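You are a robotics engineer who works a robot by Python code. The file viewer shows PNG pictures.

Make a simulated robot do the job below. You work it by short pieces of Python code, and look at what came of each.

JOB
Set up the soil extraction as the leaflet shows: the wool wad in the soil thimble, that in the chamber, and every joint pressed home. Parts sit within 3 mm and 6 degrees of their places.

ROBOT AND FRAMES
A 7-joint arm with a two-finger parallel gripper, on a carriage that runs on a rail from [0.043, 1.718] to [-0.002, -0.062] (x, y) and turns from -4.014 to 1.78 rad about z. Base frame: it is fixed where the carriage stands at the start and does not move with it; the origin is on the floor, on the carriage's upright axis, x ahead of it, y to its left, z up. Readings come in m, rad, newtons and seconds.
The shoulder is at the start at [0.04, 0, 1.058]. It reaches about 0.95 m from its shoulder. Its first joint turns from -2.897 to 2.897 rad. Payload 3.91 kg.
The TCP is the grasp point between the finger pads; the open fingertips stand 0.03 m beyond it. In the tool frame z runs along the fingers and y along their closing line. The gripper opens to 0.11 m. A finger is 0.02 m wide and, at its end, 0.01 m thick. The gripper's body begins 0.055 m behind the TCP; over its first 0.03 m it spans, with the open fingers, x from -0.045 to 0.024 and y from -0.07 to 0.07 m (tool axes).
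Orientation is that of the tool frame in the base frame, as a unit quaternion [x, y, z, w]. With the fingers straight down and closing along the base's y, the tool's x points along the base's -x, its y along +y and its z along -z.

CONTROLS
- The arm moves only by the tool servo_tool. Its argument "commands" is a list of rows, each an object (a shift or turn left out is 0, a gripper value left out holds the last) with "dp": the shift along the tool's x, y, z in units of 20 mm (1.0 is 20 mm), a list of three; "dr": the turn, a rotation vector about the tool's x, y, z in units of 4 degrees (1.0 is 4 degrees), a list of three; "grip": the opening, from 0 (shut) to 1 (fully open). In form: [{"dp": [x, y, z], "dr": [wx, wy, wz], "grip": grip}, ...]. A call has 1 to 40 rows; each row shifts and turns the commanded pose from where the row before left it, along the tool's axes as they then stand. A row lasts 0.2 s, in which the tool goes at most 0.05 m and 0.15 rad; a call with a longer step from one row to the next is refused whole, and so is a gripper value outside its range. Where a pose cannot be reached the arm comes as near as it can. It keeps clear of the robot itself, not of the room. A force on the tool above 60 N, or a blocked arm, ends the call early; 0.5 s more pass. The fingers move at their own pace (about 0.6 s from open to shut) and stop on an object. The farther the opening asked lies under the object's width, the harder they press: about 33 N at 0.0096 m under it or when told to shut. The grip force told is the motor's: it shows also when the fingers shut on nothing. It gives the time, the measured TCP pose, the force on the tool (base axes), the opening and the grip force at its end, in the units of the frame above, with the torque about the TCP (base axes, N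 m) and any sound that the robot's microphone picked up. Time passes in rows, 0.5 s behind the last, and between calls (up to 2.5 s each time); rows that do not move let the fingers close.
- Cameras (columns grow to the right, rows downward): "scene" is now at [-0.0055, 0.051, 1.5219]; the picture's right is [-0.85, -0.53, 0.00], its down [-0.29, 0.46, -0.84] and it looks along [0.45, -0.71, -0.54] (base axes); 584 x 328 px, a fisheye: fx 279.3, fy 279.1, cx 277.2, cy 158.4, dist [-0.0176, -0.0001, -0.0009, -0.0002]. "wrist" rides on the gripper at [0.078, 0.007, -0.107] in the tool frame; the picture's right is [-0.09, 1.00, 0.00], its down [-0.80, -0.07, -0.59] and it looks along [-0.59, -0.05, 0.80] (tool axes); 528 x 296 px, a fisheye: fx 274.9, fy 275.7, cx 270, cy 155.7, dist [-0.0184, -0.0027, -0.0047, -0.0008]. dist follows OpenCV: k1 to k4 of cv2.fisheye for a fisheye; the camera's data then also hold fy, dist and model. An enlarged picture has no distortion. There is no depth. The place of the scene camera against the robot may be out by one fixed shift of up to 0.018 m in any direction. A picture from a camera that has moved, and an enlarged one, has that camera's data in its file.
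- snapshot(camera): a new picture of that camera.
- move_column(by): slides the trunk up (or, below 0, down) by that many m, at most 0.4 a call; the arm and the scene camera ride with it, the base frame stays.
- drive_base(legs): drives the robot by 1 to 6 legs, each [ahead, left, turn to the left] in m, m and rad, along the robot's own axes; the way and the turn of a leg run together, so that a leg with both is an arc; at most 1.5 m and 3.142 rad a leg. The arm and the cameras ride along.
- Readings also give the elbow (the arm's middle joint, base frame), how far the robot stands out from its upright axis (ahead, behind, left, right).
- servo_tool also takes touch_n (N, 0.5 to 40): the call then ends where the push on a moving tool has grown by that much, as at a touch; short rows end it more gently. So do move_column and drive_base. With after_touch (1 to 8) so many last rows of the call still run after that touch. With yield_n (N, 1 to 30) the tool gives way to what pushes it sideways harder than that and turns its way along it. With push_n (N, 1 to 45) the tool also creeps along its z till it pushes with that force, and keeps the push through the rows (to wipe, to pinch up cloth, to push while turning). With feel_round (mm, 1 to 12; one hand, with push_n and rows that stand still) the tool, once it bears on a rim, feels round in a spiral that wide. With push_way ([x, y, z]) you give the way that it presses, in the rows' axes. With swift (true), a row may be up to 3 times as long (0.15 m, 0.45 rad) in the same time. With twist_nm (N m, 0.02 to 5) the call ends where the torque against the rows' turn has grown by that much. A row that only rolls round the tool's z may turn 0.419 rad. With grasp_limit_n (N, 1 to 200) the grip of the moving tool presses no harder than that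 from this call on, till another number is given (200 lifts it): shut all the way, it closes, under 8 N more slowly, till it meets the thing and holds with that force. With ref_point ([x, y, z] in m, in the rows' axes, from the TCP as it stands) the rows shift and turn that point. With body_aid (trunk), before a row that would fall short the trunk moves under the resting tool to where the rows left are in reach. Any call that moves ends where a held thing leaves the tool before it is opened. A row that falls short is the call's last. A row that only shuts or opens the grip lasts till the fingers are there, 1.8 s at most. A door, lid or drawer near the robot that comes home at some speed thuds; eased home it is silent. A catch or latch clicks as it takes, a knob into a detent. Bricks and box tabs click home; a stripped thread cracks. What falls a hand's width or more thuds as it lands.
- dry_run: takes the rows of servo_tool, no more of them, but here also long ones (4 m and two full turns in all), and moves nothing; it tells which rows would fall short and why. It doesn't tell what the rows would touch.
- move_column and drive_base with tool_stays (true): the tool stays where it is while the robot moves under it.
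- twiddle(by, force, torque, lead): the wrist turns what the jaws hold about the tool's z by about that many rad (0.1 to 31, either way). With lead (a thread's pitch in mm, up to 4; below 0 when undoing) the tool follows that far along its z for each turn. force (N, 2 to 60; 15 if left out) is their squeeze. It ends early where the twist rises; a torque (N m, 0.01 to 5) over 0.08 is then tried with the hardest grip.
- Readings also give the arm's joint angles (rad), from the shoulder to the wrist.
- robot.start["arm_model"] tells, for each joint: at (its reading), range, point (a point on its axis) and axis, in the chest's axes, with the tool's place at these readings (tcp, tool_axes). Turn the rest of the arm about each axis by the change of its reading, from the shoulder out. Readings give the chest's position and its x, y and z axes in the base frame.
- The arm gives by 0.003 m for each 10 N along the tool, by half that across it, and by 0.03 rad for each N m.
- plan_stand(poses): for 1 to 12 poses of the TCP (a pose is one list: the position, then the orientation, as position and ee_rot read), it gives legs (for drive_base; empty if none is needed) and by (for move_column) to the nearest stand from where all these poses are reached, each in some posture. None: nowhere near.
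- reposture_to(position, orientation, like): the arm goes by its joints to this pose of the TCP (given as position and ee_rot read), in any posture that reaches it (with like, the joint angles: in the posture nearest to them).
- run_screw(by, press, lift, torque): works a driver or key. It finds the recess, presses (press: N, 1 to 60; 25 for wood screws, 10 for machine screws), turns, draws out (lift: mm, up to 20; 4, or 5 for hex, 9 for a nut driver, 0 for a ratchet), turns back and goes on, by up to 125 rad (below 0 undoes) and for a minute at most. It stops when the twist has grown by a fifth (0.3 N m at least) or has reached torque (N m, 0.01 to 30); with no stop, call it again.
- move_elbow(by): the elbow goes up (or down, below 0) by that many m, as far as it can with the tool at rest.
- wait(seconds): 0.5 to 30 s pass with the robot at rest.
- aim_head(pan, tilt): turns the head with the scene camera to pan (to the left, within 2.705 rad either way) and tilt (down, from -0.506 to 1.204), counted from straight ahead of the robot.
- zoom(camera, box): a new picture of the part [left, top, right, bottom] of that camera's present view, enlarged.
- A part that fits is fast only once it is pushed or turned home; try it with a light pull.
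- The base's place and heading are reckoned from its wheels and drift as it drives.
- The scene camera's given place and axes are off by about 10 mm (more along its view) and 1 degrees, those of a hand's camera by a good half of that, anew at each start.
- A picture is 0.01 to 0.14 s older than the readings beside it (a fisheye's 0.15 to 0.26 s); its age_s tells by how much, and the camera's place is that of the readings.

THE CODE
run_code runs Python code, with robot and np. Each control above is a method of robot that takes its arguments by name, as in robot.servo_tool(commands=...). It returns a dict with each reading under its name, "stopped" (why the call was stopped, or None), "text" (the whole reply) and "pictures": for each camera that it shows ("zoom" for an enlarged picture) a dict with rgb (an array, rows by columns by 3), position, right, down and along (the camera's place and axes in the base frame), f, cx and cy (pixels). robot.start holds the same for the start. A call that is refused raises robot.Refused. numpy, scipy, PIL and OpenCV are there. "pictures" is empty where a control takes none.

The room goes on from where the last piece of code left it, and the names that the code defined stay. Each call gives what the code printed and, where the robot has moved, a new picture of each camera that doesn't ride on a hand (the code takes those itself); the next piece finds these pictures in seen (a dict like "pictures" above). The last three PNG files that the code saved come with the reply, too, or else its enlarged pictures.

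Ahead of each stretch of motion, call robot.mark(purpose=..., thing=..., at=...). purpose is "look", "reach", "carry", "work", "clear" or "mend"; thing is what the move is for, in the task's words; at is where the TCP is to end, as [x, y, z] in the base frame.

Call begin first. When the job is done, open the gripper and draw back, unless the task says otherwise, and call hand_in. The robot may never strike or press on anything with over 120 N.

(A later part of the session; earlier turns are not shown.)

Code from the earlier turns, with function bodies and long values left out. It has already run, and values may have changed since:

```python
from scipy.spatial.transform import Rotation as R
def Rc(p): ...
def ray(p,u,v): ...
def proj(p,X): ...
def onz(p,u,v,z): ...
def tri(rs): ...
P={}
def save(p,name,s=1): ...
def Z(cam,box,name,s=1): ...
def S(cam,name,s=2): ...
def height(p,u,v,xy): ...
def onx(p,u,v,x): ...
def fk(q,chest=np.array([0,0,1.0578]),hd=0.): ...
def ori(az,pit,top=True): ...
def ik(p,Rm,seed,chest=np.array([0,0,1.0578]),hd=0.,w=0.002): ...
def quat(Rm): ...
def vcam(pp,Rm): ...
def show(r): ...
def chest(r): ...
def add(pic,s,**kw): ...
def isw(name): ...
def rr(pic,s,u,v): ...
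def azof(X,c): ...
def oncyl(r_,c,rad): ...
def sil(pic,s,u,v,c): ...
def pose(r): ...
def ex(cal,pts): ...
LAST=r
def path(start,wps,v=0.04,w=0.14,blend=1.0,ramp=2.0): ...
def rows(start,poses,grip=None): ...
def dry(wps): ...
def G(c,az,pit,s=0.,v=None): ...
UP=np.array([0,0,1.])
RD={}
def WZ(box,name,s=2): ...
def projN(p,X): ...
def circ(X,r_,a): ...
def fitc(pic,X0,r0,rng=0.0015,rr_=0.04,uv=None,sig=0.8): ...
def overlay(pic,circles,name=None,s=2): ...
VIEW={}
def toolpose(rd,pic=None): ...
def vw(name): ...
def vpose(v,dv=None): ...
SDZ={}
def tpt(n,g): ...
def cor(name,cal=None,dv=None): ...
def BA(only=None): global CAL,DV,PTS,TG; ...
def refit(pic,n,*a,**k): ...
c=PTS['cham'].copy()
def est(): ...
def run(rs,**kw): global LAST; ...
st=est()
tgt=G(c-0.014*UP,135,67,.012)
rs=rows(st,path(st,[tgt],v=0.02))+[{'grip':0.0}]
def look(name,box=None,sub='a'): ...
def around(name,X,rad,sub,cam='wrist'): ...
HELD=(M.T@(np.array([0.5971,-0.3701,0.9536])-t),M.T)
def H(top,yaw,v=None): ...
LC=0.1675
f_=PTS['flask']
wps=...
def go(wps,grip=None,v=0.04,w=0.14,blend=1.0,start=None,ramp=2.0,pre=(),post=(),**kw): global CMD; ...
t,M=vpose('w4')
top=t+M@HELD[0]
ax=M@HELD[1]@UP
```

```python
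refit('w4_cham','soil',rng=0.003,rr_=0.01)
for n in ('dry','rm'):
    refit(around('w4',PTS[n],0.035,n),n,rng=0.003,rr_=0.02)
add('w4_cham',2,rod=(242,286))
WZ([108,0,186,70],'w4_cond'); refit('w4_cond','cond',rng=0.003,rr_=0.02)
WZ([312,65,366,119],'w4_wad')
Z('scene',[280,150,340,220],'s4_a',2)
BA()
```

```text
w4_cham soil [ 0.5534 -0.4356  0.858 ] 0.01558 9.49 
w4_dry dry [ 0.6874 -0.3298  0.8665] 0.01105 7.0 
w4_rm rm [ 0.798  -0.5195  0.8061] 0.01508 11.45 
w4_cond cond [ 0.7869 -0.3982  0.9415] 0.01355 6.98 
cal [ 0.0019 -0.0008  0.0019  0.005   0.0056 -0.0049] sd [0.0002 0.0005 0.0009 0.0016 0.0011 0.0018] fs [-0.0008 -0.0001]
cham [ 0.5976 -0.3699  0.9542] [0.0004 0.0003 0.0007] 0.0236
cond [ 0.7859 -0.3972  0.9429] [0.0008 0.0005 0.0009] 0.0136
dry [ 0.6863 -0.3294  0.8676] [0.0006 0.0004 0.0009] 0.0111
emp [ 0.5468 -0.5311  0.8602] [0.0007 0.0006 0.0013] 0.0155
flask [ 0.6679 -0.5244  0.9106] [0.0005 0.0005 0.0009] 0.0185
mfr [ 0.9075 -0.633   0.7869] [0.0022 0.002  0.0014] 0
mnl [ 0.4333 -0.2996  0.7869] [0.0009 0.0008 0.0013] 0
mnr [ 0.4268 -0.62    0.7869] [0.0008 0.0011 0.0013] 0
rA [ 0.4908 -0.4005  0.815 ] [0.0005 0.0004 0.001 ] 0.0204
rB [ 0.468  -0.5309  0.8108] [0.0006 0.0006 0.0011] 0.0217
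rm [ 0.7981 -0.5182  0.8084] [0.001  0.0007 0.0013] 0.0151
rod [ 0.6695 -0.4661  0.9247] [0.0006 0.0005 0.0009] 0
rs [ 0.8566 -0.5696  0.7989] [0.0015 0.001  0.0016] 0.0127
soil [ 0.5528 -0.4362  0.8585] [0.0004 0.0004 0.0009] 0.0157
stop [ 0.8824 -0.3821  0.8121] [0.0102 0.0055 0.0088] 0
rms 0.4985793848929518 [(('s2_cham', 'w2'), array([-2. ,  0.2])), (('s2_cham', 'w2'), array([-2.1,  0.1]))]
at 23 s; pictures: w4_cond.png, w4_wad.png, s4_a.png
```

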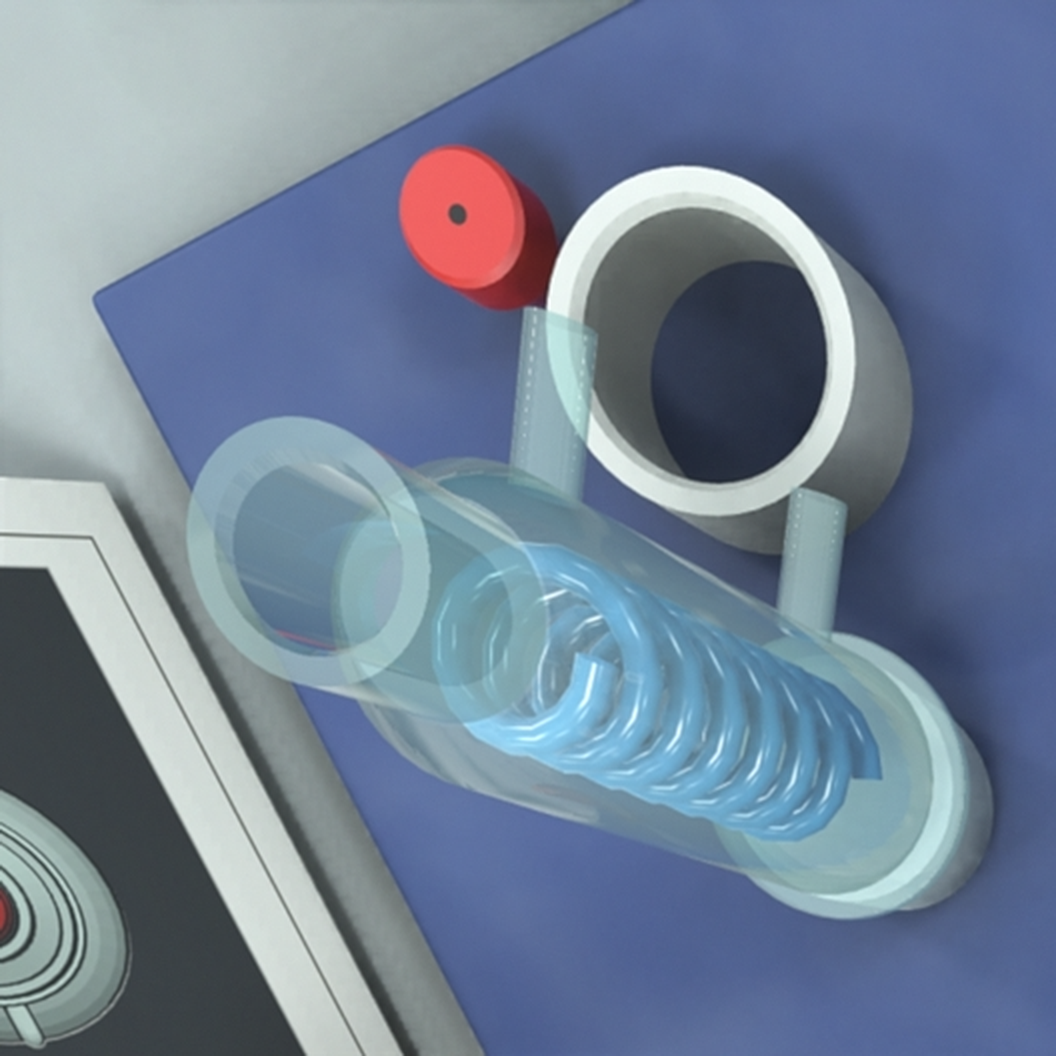

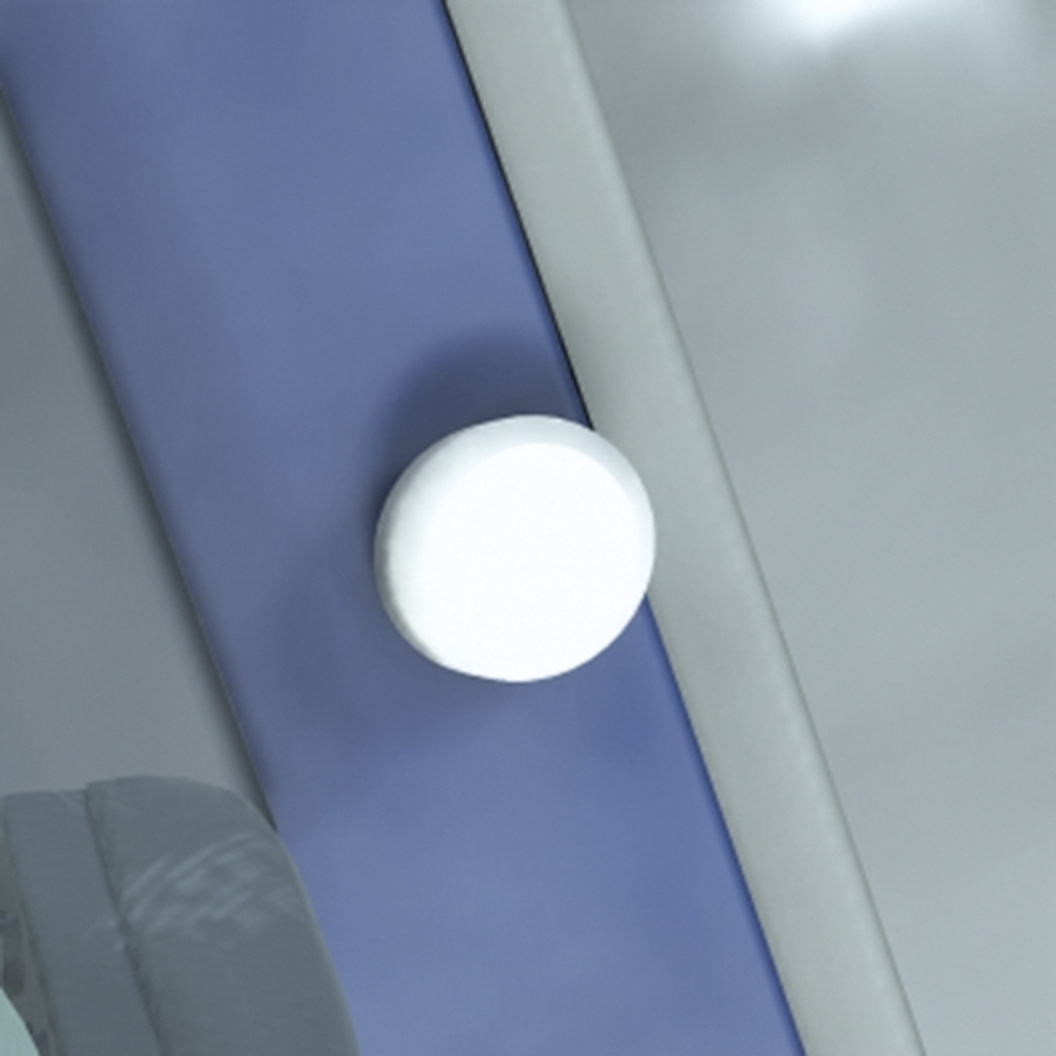

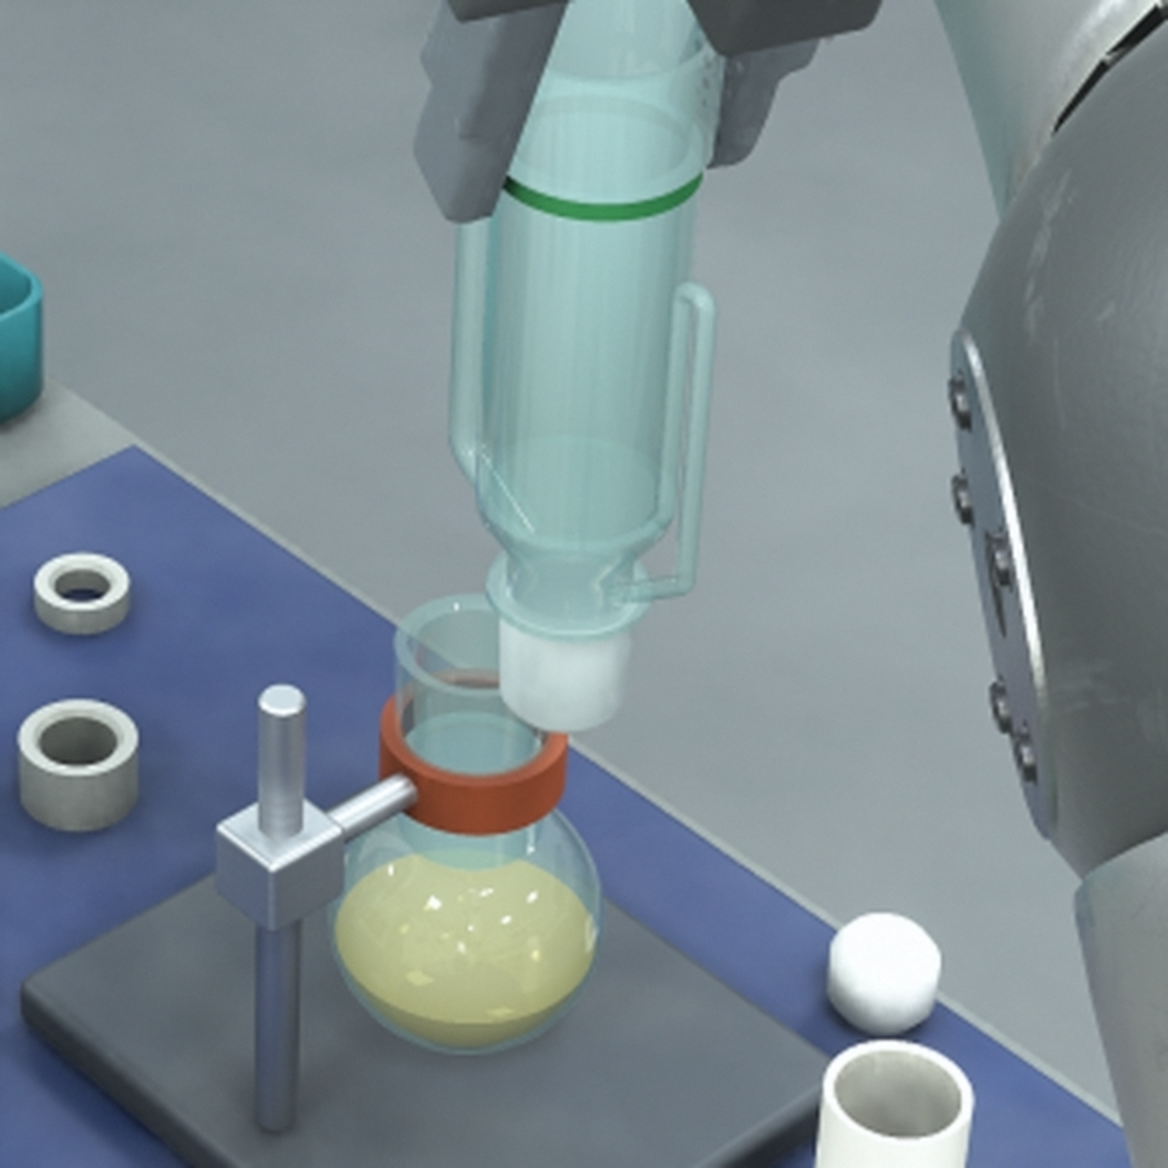

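```python
add('w4_cond',2,stop=(457.5,214),nipU=(560,320),nipL=(820,496),rC=(701,340))
add('w1_cond',2,nipU=(624,328),nipL=(586,682))
add('w4_wad',2,wad=(515,548)); add('s4_a',2,wad=(884,974)); add('s1_cond',2,rC=(446,428))
BA(['stop','nipU','nipL','wad','rC','flask'])
print(azof(PTS['nipU'],PTS['cond']),azof(PTS['nipL'],PTS['cond']))
t,M=vpose('w4'); top=t+M@HELD[0]; ax=M@HELD[1]@UP
a=fitc('w4_cham',top,0.0236); b=fitc('w4_cham',top-0.11*ax,0.0205,rr_=0.02); print(top,ax,a,b)
HELD=(M.T@(a[0]-t),HELD[1])
f_=PTS['flask'].copy(); LC=PTS['cham'][2]-PTS['mnl'][2]; print(LC)
go([H(f_+UP*(LC+0.006),-155.6)],v=0.02,start=(t,M))
t,M=est(); print('bottom',t+M@HELD[0]-LC*M@HELD[1]@UP-f_)
Z('scene',[280,165,330,215],'s5_a',2);
```

```text
cal [ 0.0018 -0.0008  0.0019  0.0051  0.0057 -0.0047] sd [0.0002 0.0005 0.0009 0.0016 0.0011 0.0018] fs [-0.0011  0.0008]
flask [ 0.6679 -0.5244  0.9106] [0.0005 0.0005 0.0009] 0.0185
nipL [ 0.8152 -0.4218  0.8322] [0.0014 0.0008 0.002 ] 0
nipU [ 0.8156 -0.4212  0.9017] [0.0012 0.0007 0.0016] 0
rC [ 0.8527 -0.4096  0.8098] [0.0014 0.0008 0.0017] 0
stop [ 0.8846 -0.3834  0.8101] [0.0014 0.0008 0.0016] 0
wad [ 0.6104 -0.6104  0.8013] [0.0008 0.001  0.0016] 0
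rms 0.49113282605631703 [(('s2_cham', 'w2'), array([-2.1,  0.2])), (('s2_cham', 'w2'), array([-2.2,  0.1]))]
(np.float64(-39.02645048589242), np.float64(0.0381414471312636), np.float64(0.9017104690377452)) (np.float64(-40.158154103701754), np.float64(0.03813407061232489), np.float64(0.83218289745352))
[ 0.628  -0.5084  1.0921] [ 0.0045 -0.0028  1.    ] (array([ 0.6275, -0.5082,  1.0921]), np.float64(0.023748981152150753), np.float64(7.034000924207304)) (array([ 0.6272, -0.5078,  0.9821]), np.float64(0.020587237376324598), np.float64(3.585656272341632))
0.167236487832215
t 24.6 stop None p [0.6628, -0.522, 1.0787] F [0.1, -0.4, -1.4] T [-0.01, 0.03, -0.01] open 0.0451 32.6 q [-0.15, 0.972, -0.279, 0.648, 0.379, 1.166, 2.758] chest [-0.0022, -0.0557, 1.0584]
   > joints allow a turn about the tool's z of: [0.349, -6.109]
   rows 5 err [-0.0008  0.0013 -0.0006] [ 0.01 -0.02 -0.59]
bottom [-0.0008  0.0013  0.0054]
at 25 s; pictures: scene, s5_a.png
```

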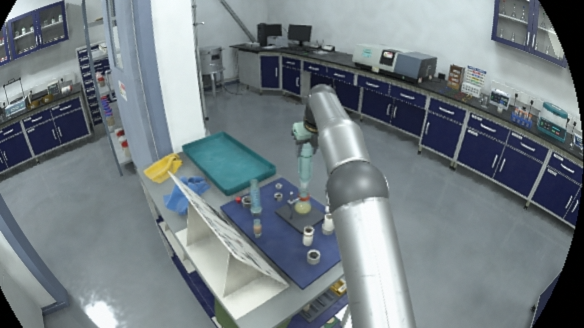

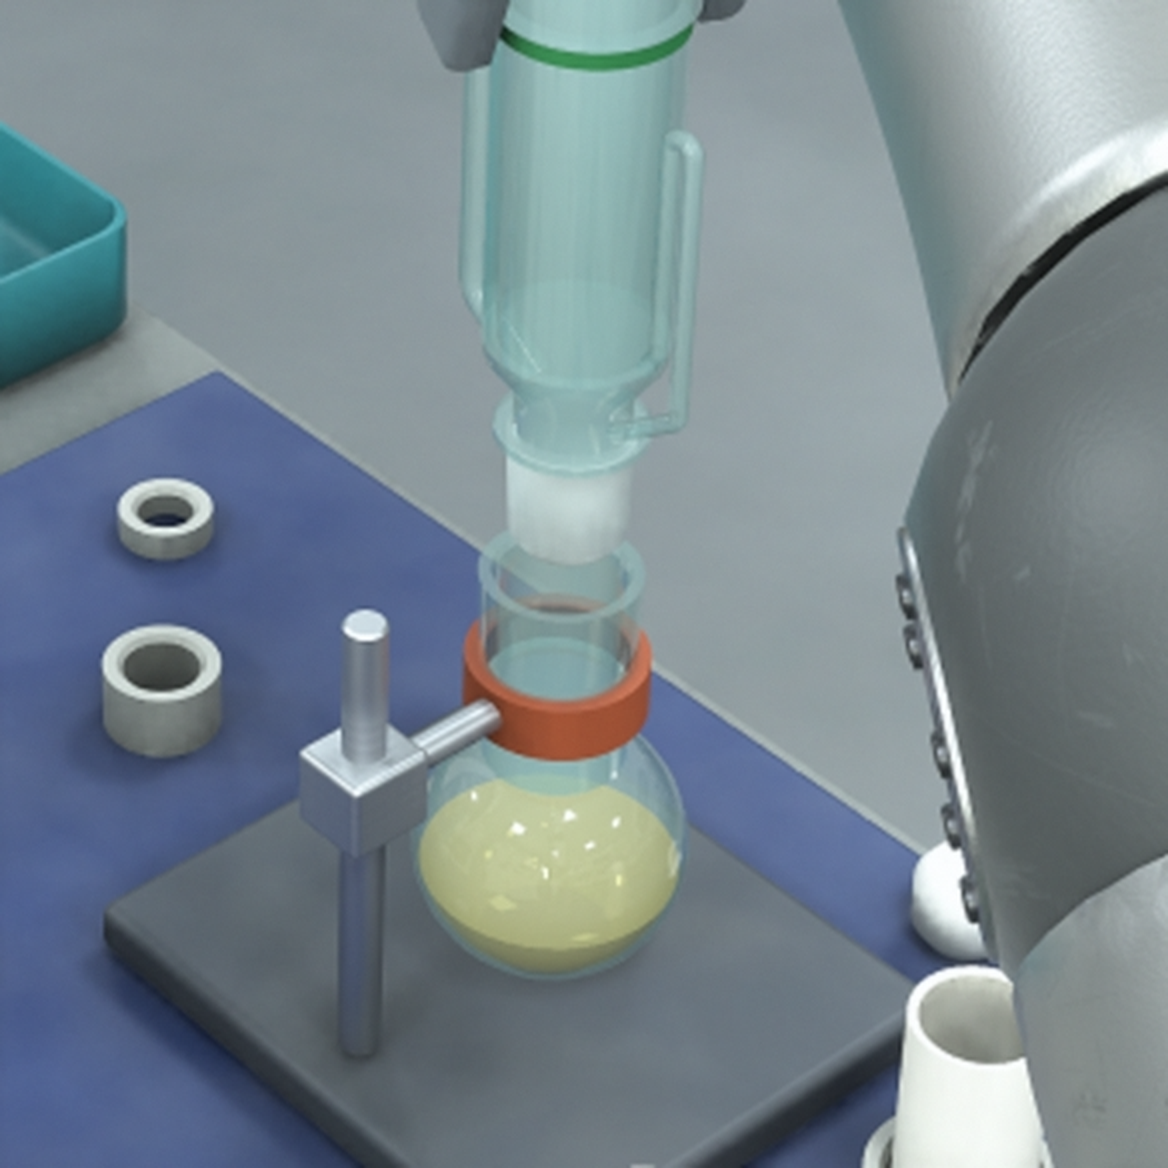

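```python
look('w5'); t,M=vpose('w5'); top=t+M@HELD[0]; ax=M@HELD[1]@UP
around('w5',f_,0.035,'f')
cs=[(f_,0.0185),(top-LC*ax,0.012),(top-0.136*ax,0.0172)]
overlay('w5_f',cs,'ov1'); overlay('s5_a',cs,'ov2'); print(top,ax)
```

```text
[ 0.6676 -0.5231  1.0835] [-0.0001  0.      1.    ]
at 25 s; pictures: w5_f.png, ov1.png, ov2.png
```

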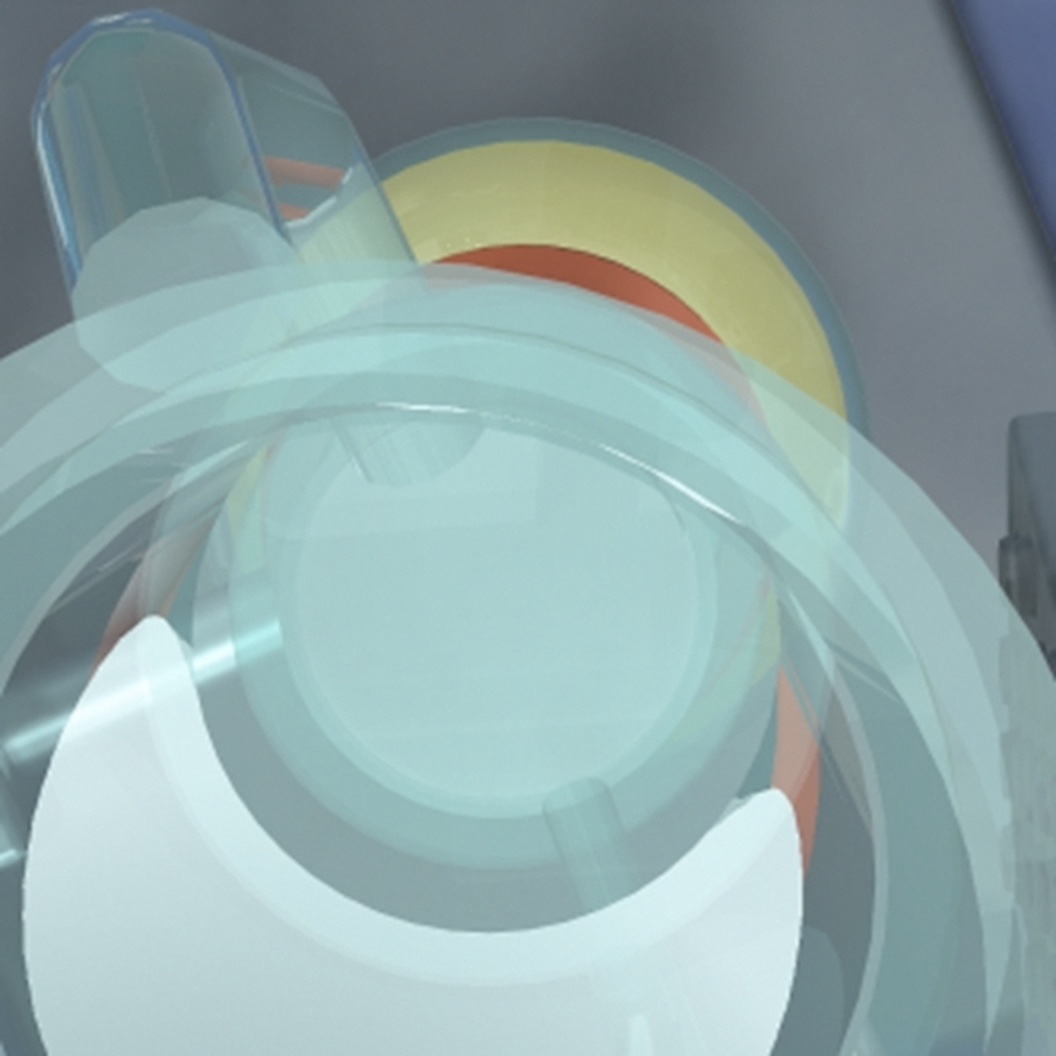

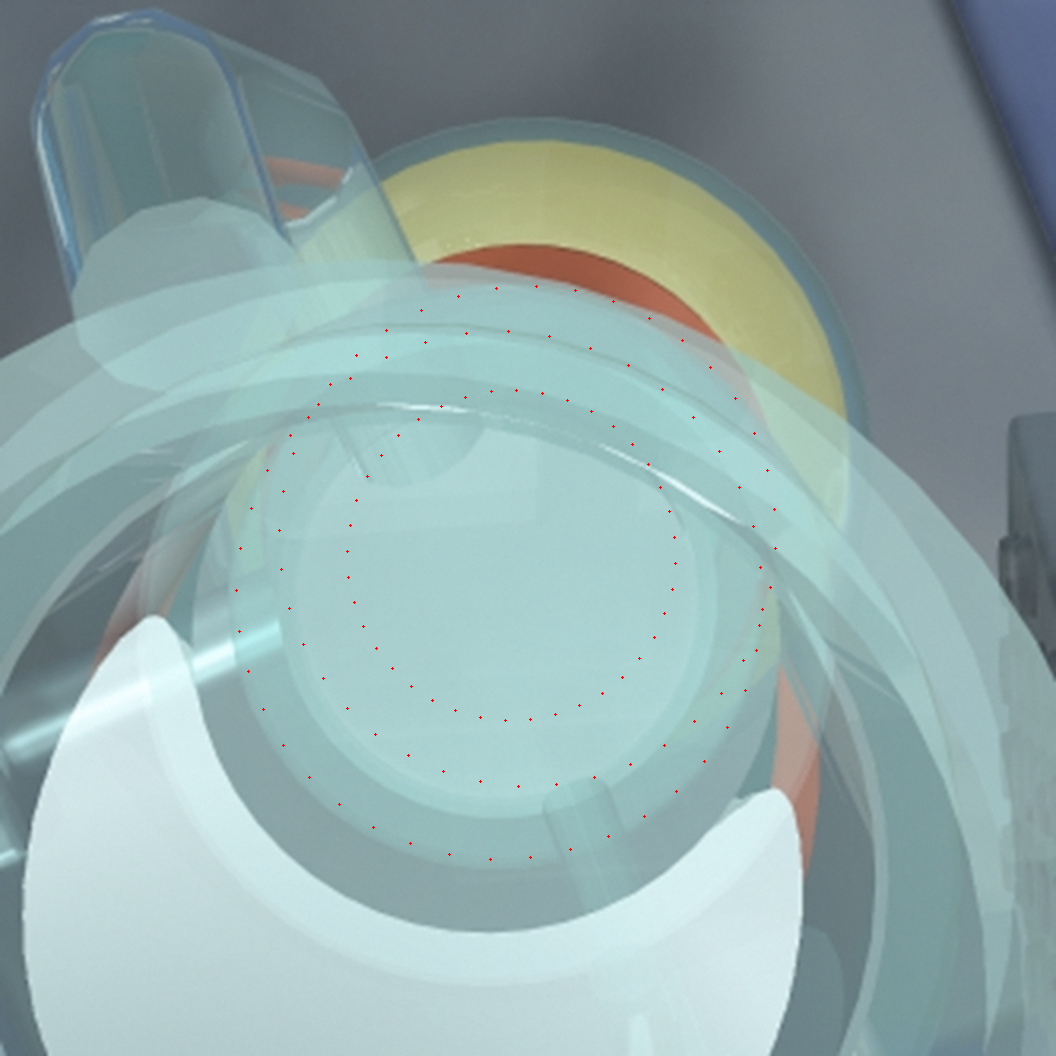

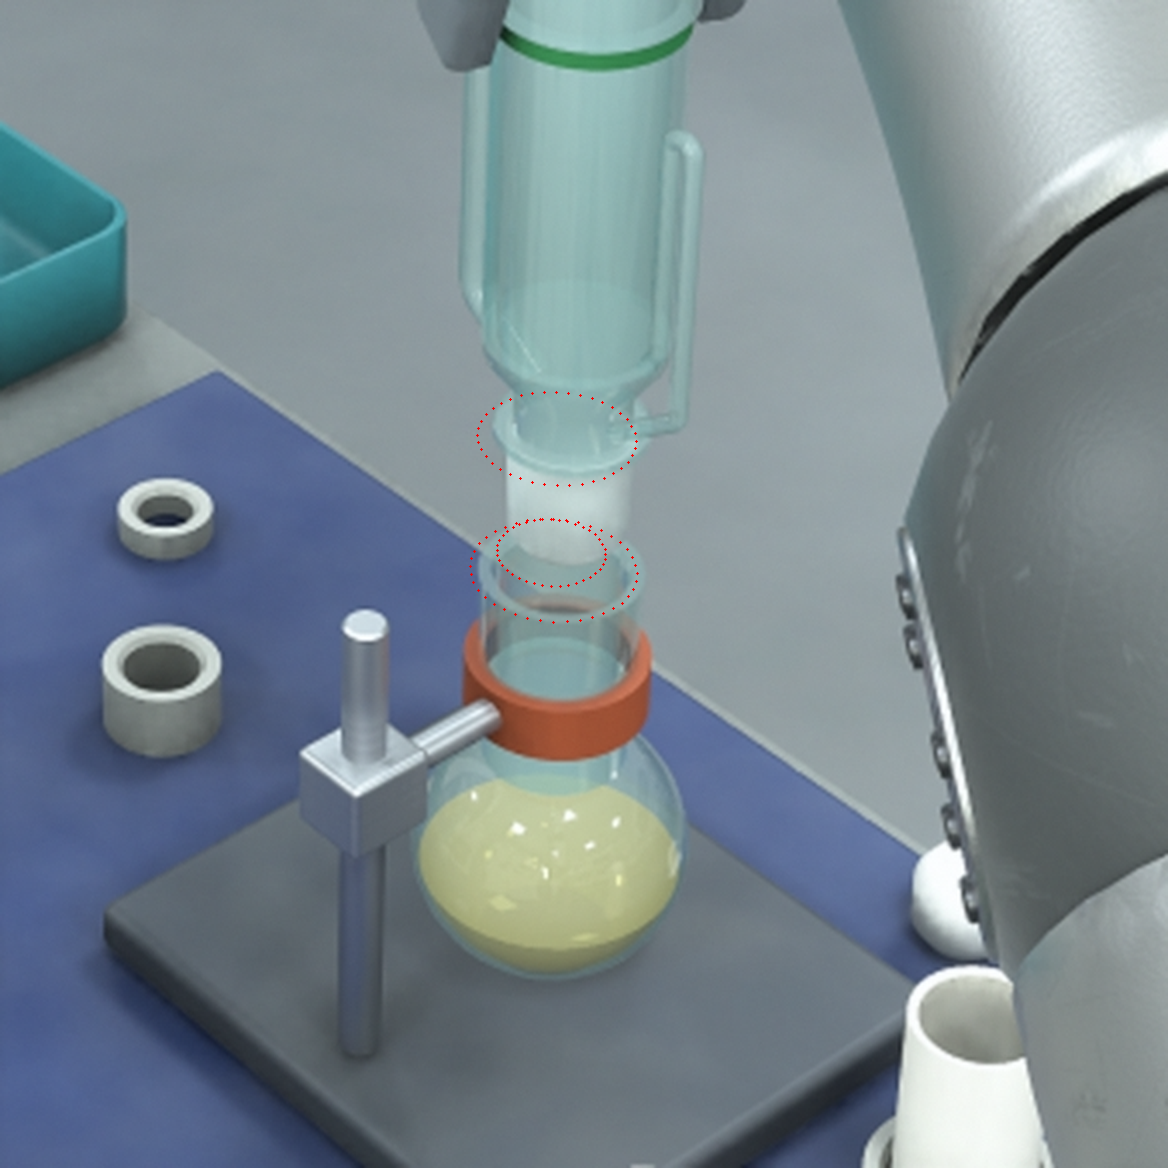

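```python
def shift(d,step=0.004,grip=None,post=(),**kw):
    t,M=est(); n=max(1,int(np.ceil(np.linalg.norm(d)/step))); rs=[{'dp':(M.T@np.array(d)/n/0.02).tolist()} for i in range(n)]
    if grip is not None: rs[0]['grip']=grip/0.11
    run(rs+list(post),**kw); t2,M2=est(); print('   moved',t2-t,np.degrees(R.from_matrix(M2@M.T).as_rotvec()).round(2))
    if HELD is not None: print('   top',t2+M2@HELD[0],'ax',M2@HELD[1]@UP)
shift([0,0,-0.042],touch_n=4)
Z('scene',[280,165,330,215],'s6_a',2);
```

```text
t 27.6 stop stopped in row 11: the force on the tool changed by as much as was asked; the commanded pose now lies on the row's line, as far along as the tool got p [0.6621, -0.5221, 1.0416] F [-4.8, 3.2, -1.4] T [-0.08, -0.05, 0.02] open 0.0454 33.4 q [-0.161, 0.969, -0.272, 0.759, 0.386, 1.059, 2.726] chest [-0.0026, -0.0554, 1.0584]
   > joints allow a turn about the tool's z of: [0.349, -6.109]
   > heard: snap
   > stopped in row 11: the force on the tool changed by as much as was asked; the commanded pose now lies on the row's line, as far along as the tool got
   moved [-0.0004 -0.     -0.0371] [-0.24 -0.02  0.1 ]
   top [ 0.6666 -0.5232  1.0461] ax [-0.0007  0.004   1.    ]
at 28 s; pictures: scene, s6_a.png
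```

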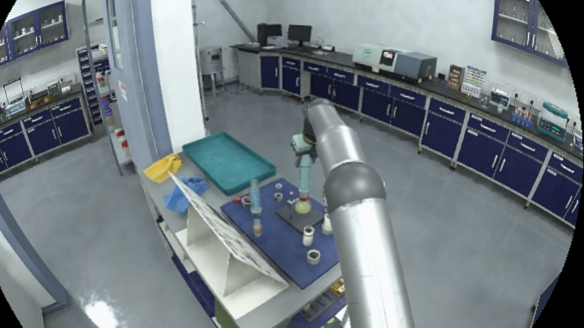

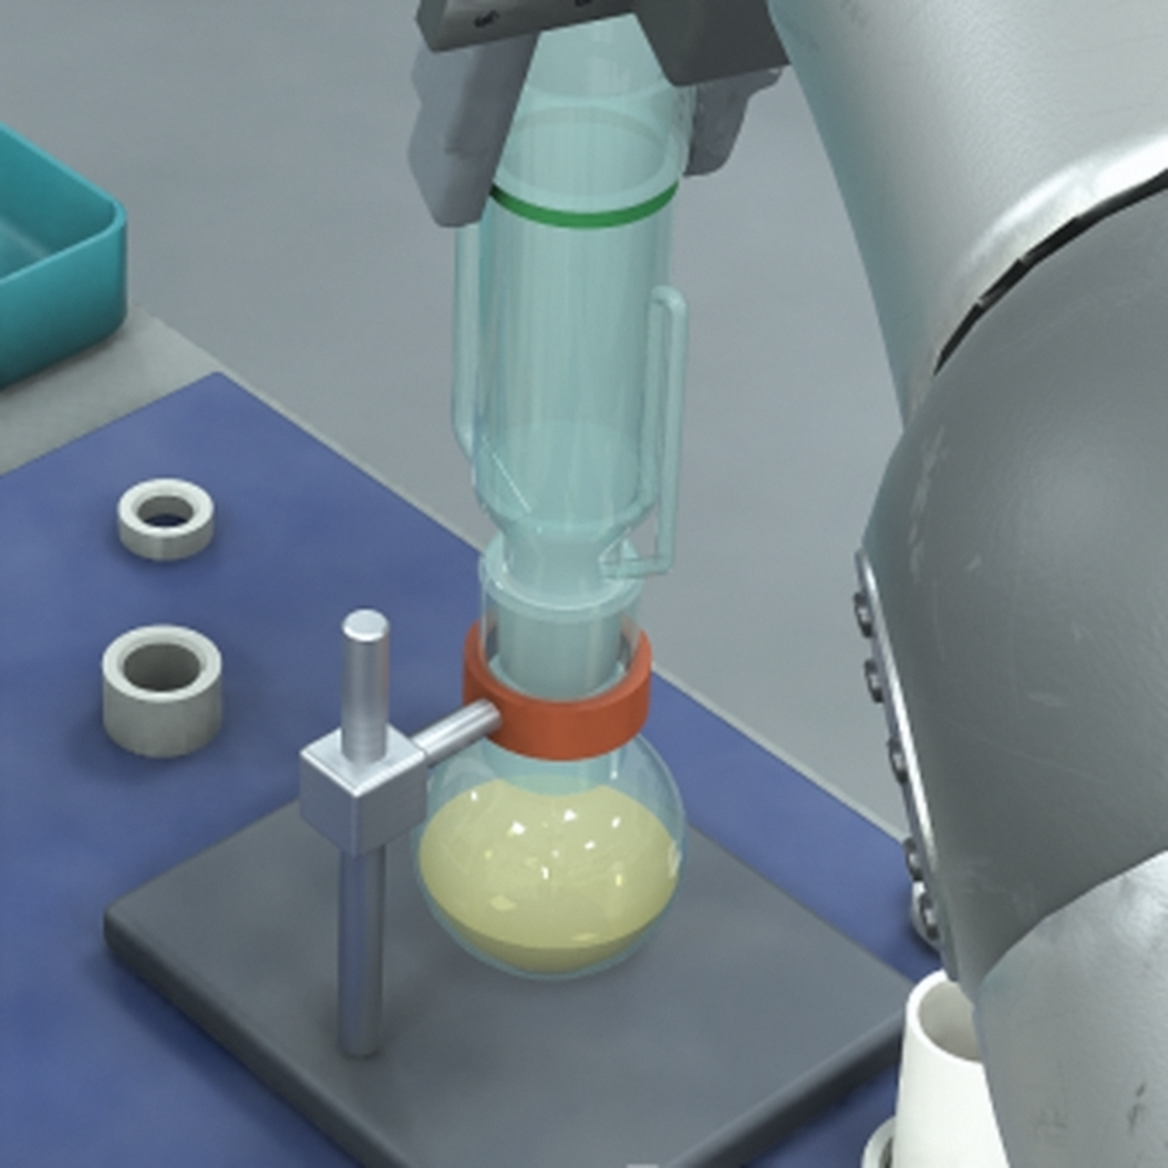

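```python
robot.mark(purpose='work',thing='chamber joint',at=LAST['position'])
shift([-0.0008,0.0005,-0.004],step=0.0015,touch_n=10)
shift([0,0,0.005],step=0.001,touch_n=max(3,LAST['wrist_force'][2]+1.4+2.5))
```

```text
t 28.4 stop None p [0.662, -0.5221, 1.0415] F [1.9, -0.3, 7.0] T [0.01, 0.06, 0.03] open 0.0454 32.6 q [-0.161, 0.967, -0.272, 0.766, 0.387, 1.052, 2.723] chest [-0.0026, -0.0553, 1.0585]
   > joints allow a turn about the tool's z of: [0.349, -6.109]
   moved [-0.0002 -0.0002 -0.0005] [-0.08 -0.16  0.06]
   top [ 0.6664 -0.5233  1.0457] ax [-0.0035  0.0054  1.    ]
t 29.8 stop None p [0.662, -0.522, 1.0416] F [2.0, -0.8, -1.5] T [-0.1, -0.04, 0.03] open 0.0454 32.9 q [-0.161, 0.963, -0.272, 0.77, 0.386, 1.054, 2.723] chest [-0.002, -0.0558, 1.0584]
   > joints allow a turn about the tool's z of: [0.349, -6.109]
   moved [-0.0003 -0.0001  0.0006] [ 0.05  0.16 -0.02]
   top [ 0.6661 -0.5234  1.0463] ax [-0.0007  0.0045  1.    ]
at 30 s; pictures: scene
```

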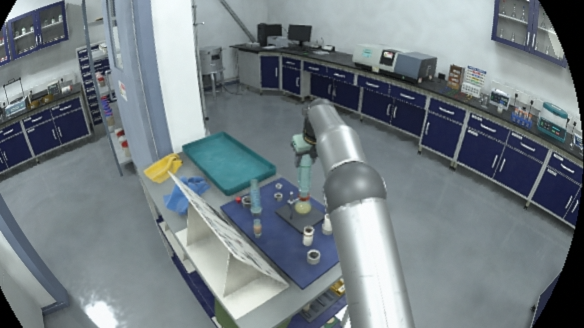

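```python
shift([0,0,0.0025],step=0.001,touch_n=4)
look('w6'); t,M=vpose('w6'); top=t+M@HELD[0]
around('w6',top,0.04,'cham'); print(top,fitc('w6_cham',top,0.0236))
```

```text
t 30.9 stop stopped in row 3: the force on the tool changed by as much as was asked; the commanded pose now lies on the row's line, as far along as the tool got p [0.662, -0.5221, 1.0416] F [-0.4, 1.3, -0.3] T [-0.04, 0.07, 0.05] open 0.0454 33.1 q [-0.161, 0.969, -0.272, 0.761, 0.386, 1.061, 2.724] chest [-0.0023, -0.0556, 1.0585]
   > joints allow a turn about the tool's z of: [0.349, -6.109]
   > stopped in row 3: the force on the tool changed by as much as was asked; the commanded pose now lies on the row's line, as far along as the tool got
   moved [ 0.0003  0.0003 -0.0006] [0.13 0.09 0.07]
   top [ 0.6664 -0.5231  1.0457] ax [0.0008 0.0023 1.    ]
[ 0.6672 -0.5231  1.0457] (array([ 0.6672, -0.5231,  1.0457]), np.float64(0.023721812227665187), np.float64(7.370587548976672))
at 31 s; pictures: scene, w6.png, w6_cham.png
```

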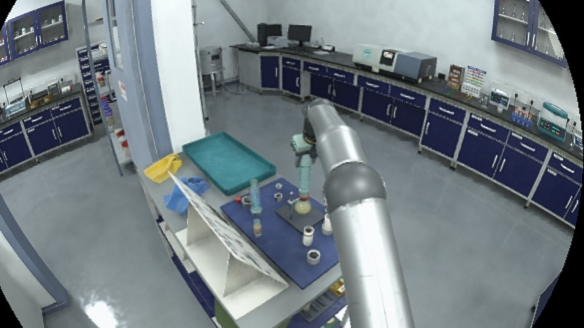

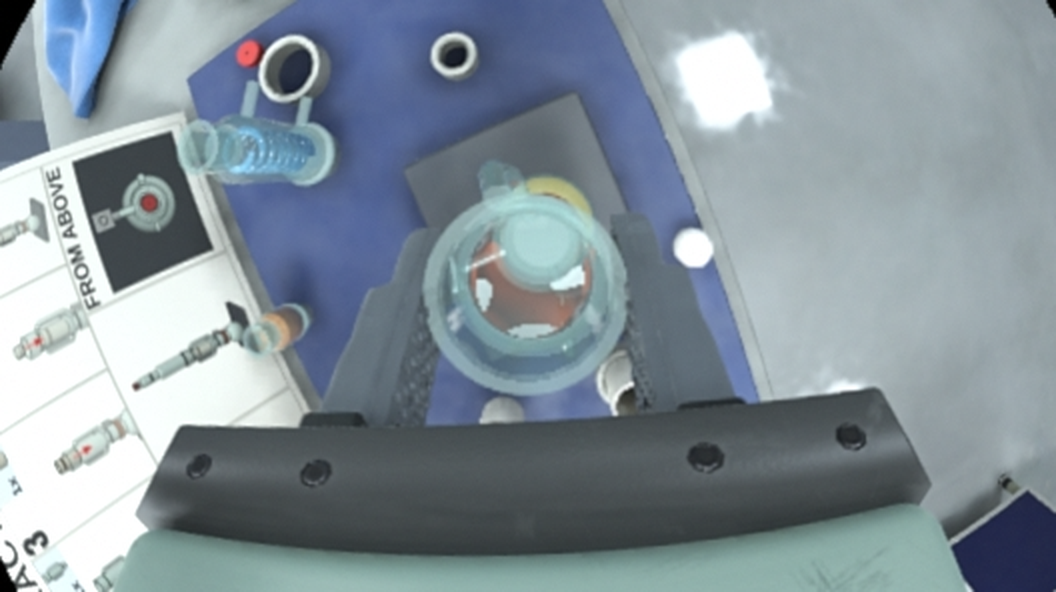

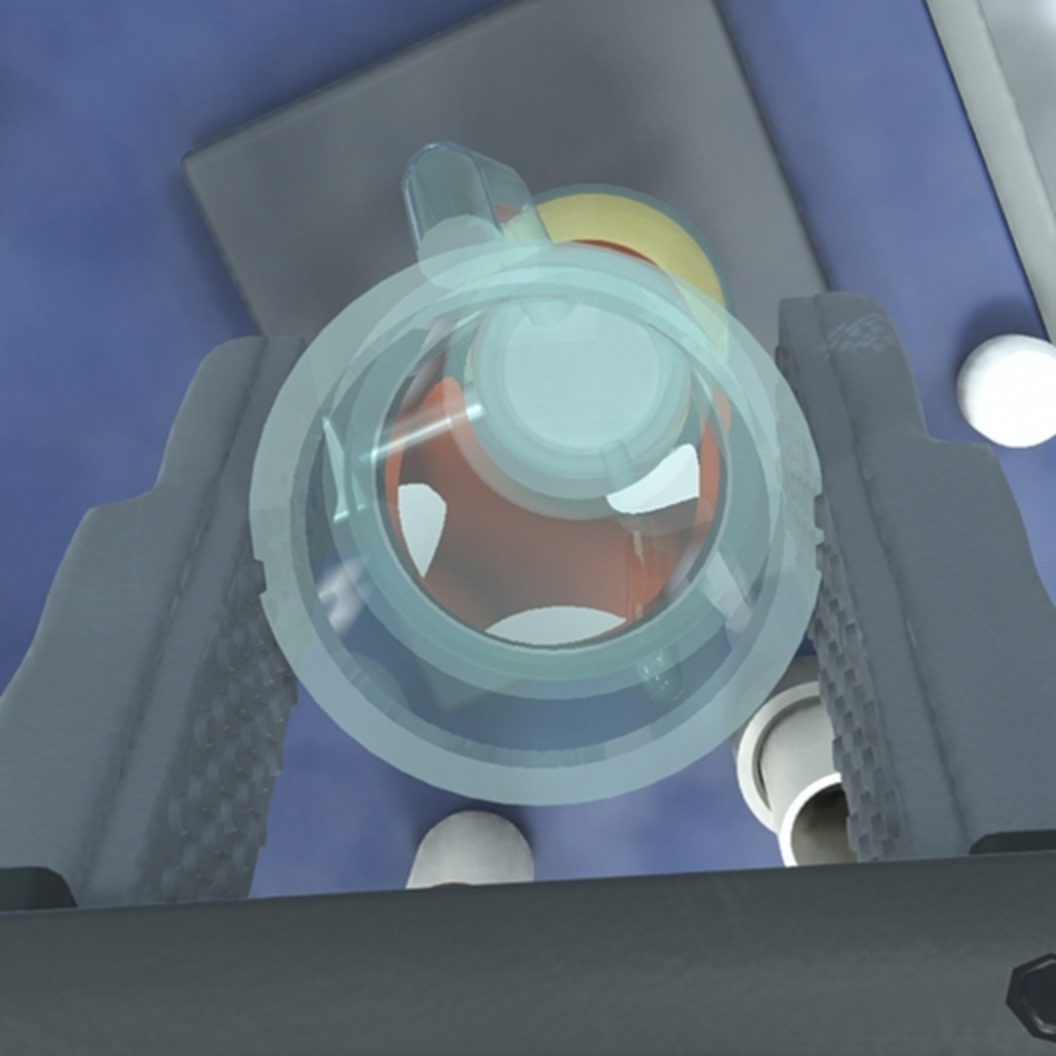

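```python
AXS=np.array([0.6668,-0.5232]); ZCH=1.0457
HELD=None
t,M=est()
def fw(az): return np.array([np.cos(np.radians(az)),np.sin(np.radians(az)),0])
robot.mark(purpose='clear',thing='chamber',at=(t-0.06*fw(-20)).tolist())
s_=PTS['soil']; Mg=ori(-15,67); gp=s_-0.008*fw(-15)+0.020*UP
run([{'grip':0.068/0.11}])
robot.mark(purpose='reach',thing='soil thimble',at=gp.tolist())
go([(t-0.06*fw(-20)+0.008*UP,M,0.03),(gp+[0.005,-0.01,0.11],Mg),(gp+0.028*UP,Mg)],grip=lambda i,n:0.056 if i==5 else None)
look('w7'); around('w7',s_,0.035,'soil'); X,r_=refit('w7_soil','soil',rng=0.003,rr_=0.015)
```

```text
t 31.6 stop None p [0.6628, -0.5217, 1.0428] F [0.1, -0.1, -0.1] T [-0.02, 0.02, -0.02] open 0.068 0.0 q [-0.157, 0.967, -0.269, 0.761, 0.391, 1.059, 2.723] chest [-0.0024, -0.0556, 1.0584]
   > mean force: [-0.15, 0.21, -0.18]
   > joints allow a turn about the tool's z of: [0.349, -6.109]
t 33.8 stop None p [0.5446, -0.4364, 0.9073] F [0.3, -0.6, 0.2] T [-0.01, -0.01, 0.02] open 0.056 0.1 q [-0.131, 0.696, -0.119, 1.67, 0.52, 0.452, 2.332] chest [-0.0024, -0.0556, 1.0584]
   > joints allow a turn about the tool's z of: [1.047, -6.283]
   rows 9 err [-0.0006 -0.0025  0.0013] [-0.03 -0.03 -0.24]
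w7_soil soil [ 0.5523 -0.4363  0.8585] 0.0156 11.14
at 34 s; pictures: scene, w7.png, w7_soil.png
```

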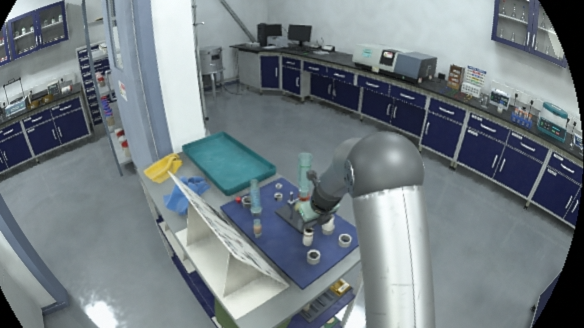

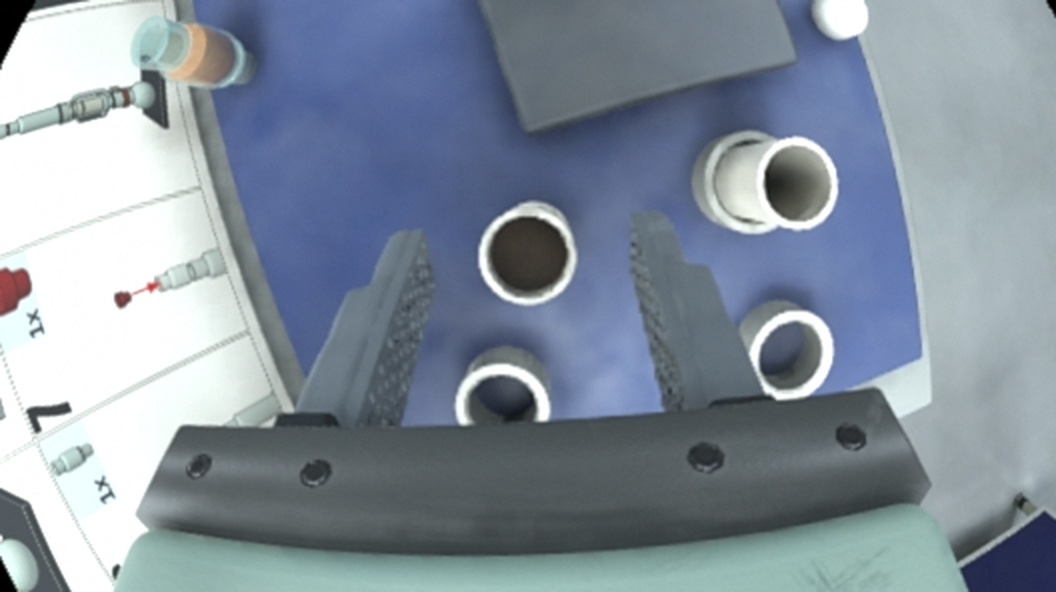

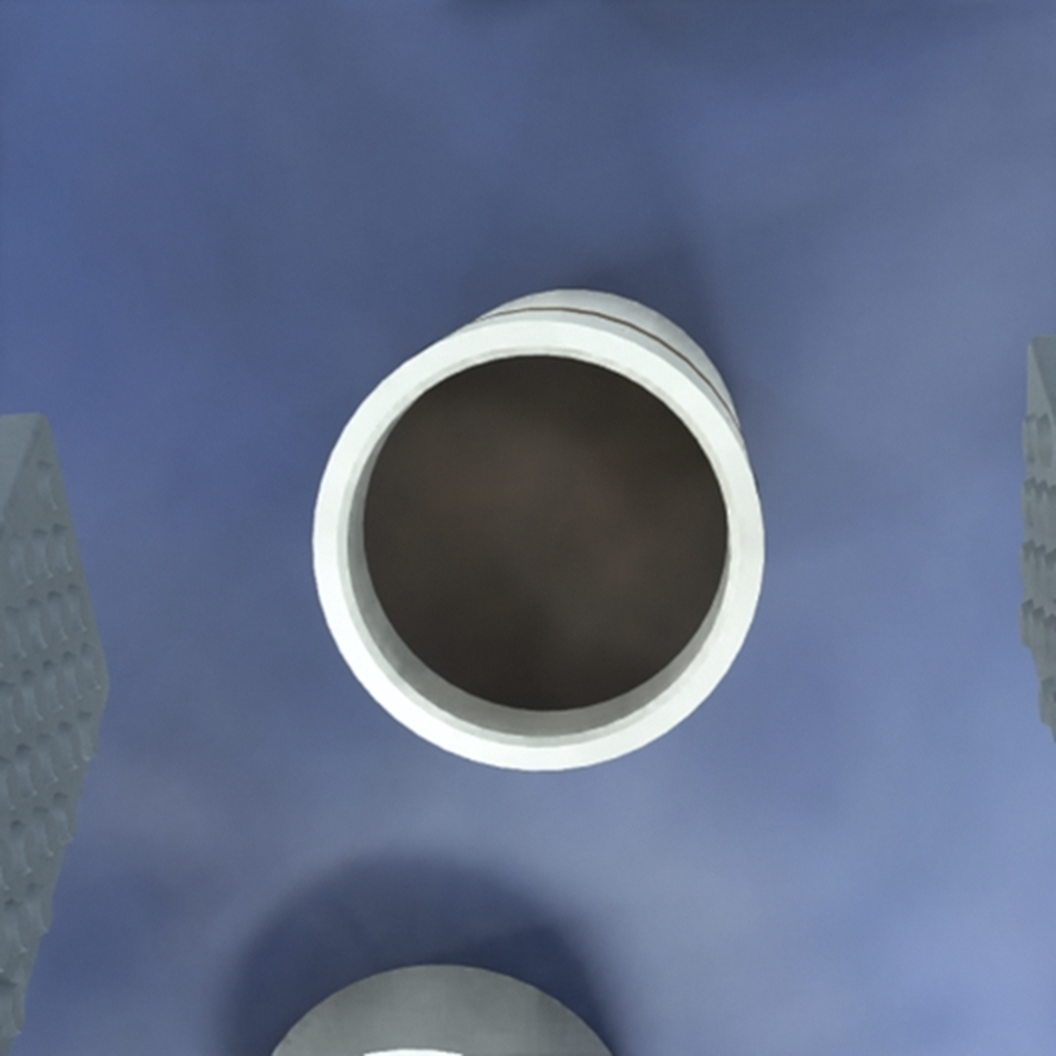

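```python
WZ([345,0,465,120],'w7_wad'); refit('w7_wad','emp',rng=0.003,rr_=0.015)
robot.mark(purpose='reach',thing='soil thimble',at=gp.tolist())
gp=X-0.008*fw(-15)+0.019*UP
go([(gp,Mg)],v=0.015,start=vpose('w7'),post=[{'grip':0.0}],grasp_limit_n=12)
look('w8'); around('w8',s_,0.035,'soil'); a=fitc('w8_soil',X,0.0156,rng=0.003,rr_=0.015); print(a)
```

```text
w7_wad emp [ 0.5473 -0.5311  0.8602] 0.01557 9.66 
t 37.6 stop None p [0.5455, -0.4323, 0.8774] F [-0.6, -0.3, 1.1] T [-0.01, 0.02, 0.0] open 0.0307 10.2 q [-0.105, 0.744, -0.079, 1.684, 0.546, 0.393, 2.285] chest [-0.0023, -0.0556, 1.0584]
   > joints allow a turn about the tool's z of: [1.047, -6.283]
   rows 6 err [-0.0001  0.0016 -0.0004] [0.13 0.09 0.36]
(array([ 0.5528, -0.4349,  0.8585]), np.float64(0.015622764869522894), np.float64(8.982806045502105))
at 38 s; pictures: scene, w7_wad.png, w8.png, w8_soil.png
```

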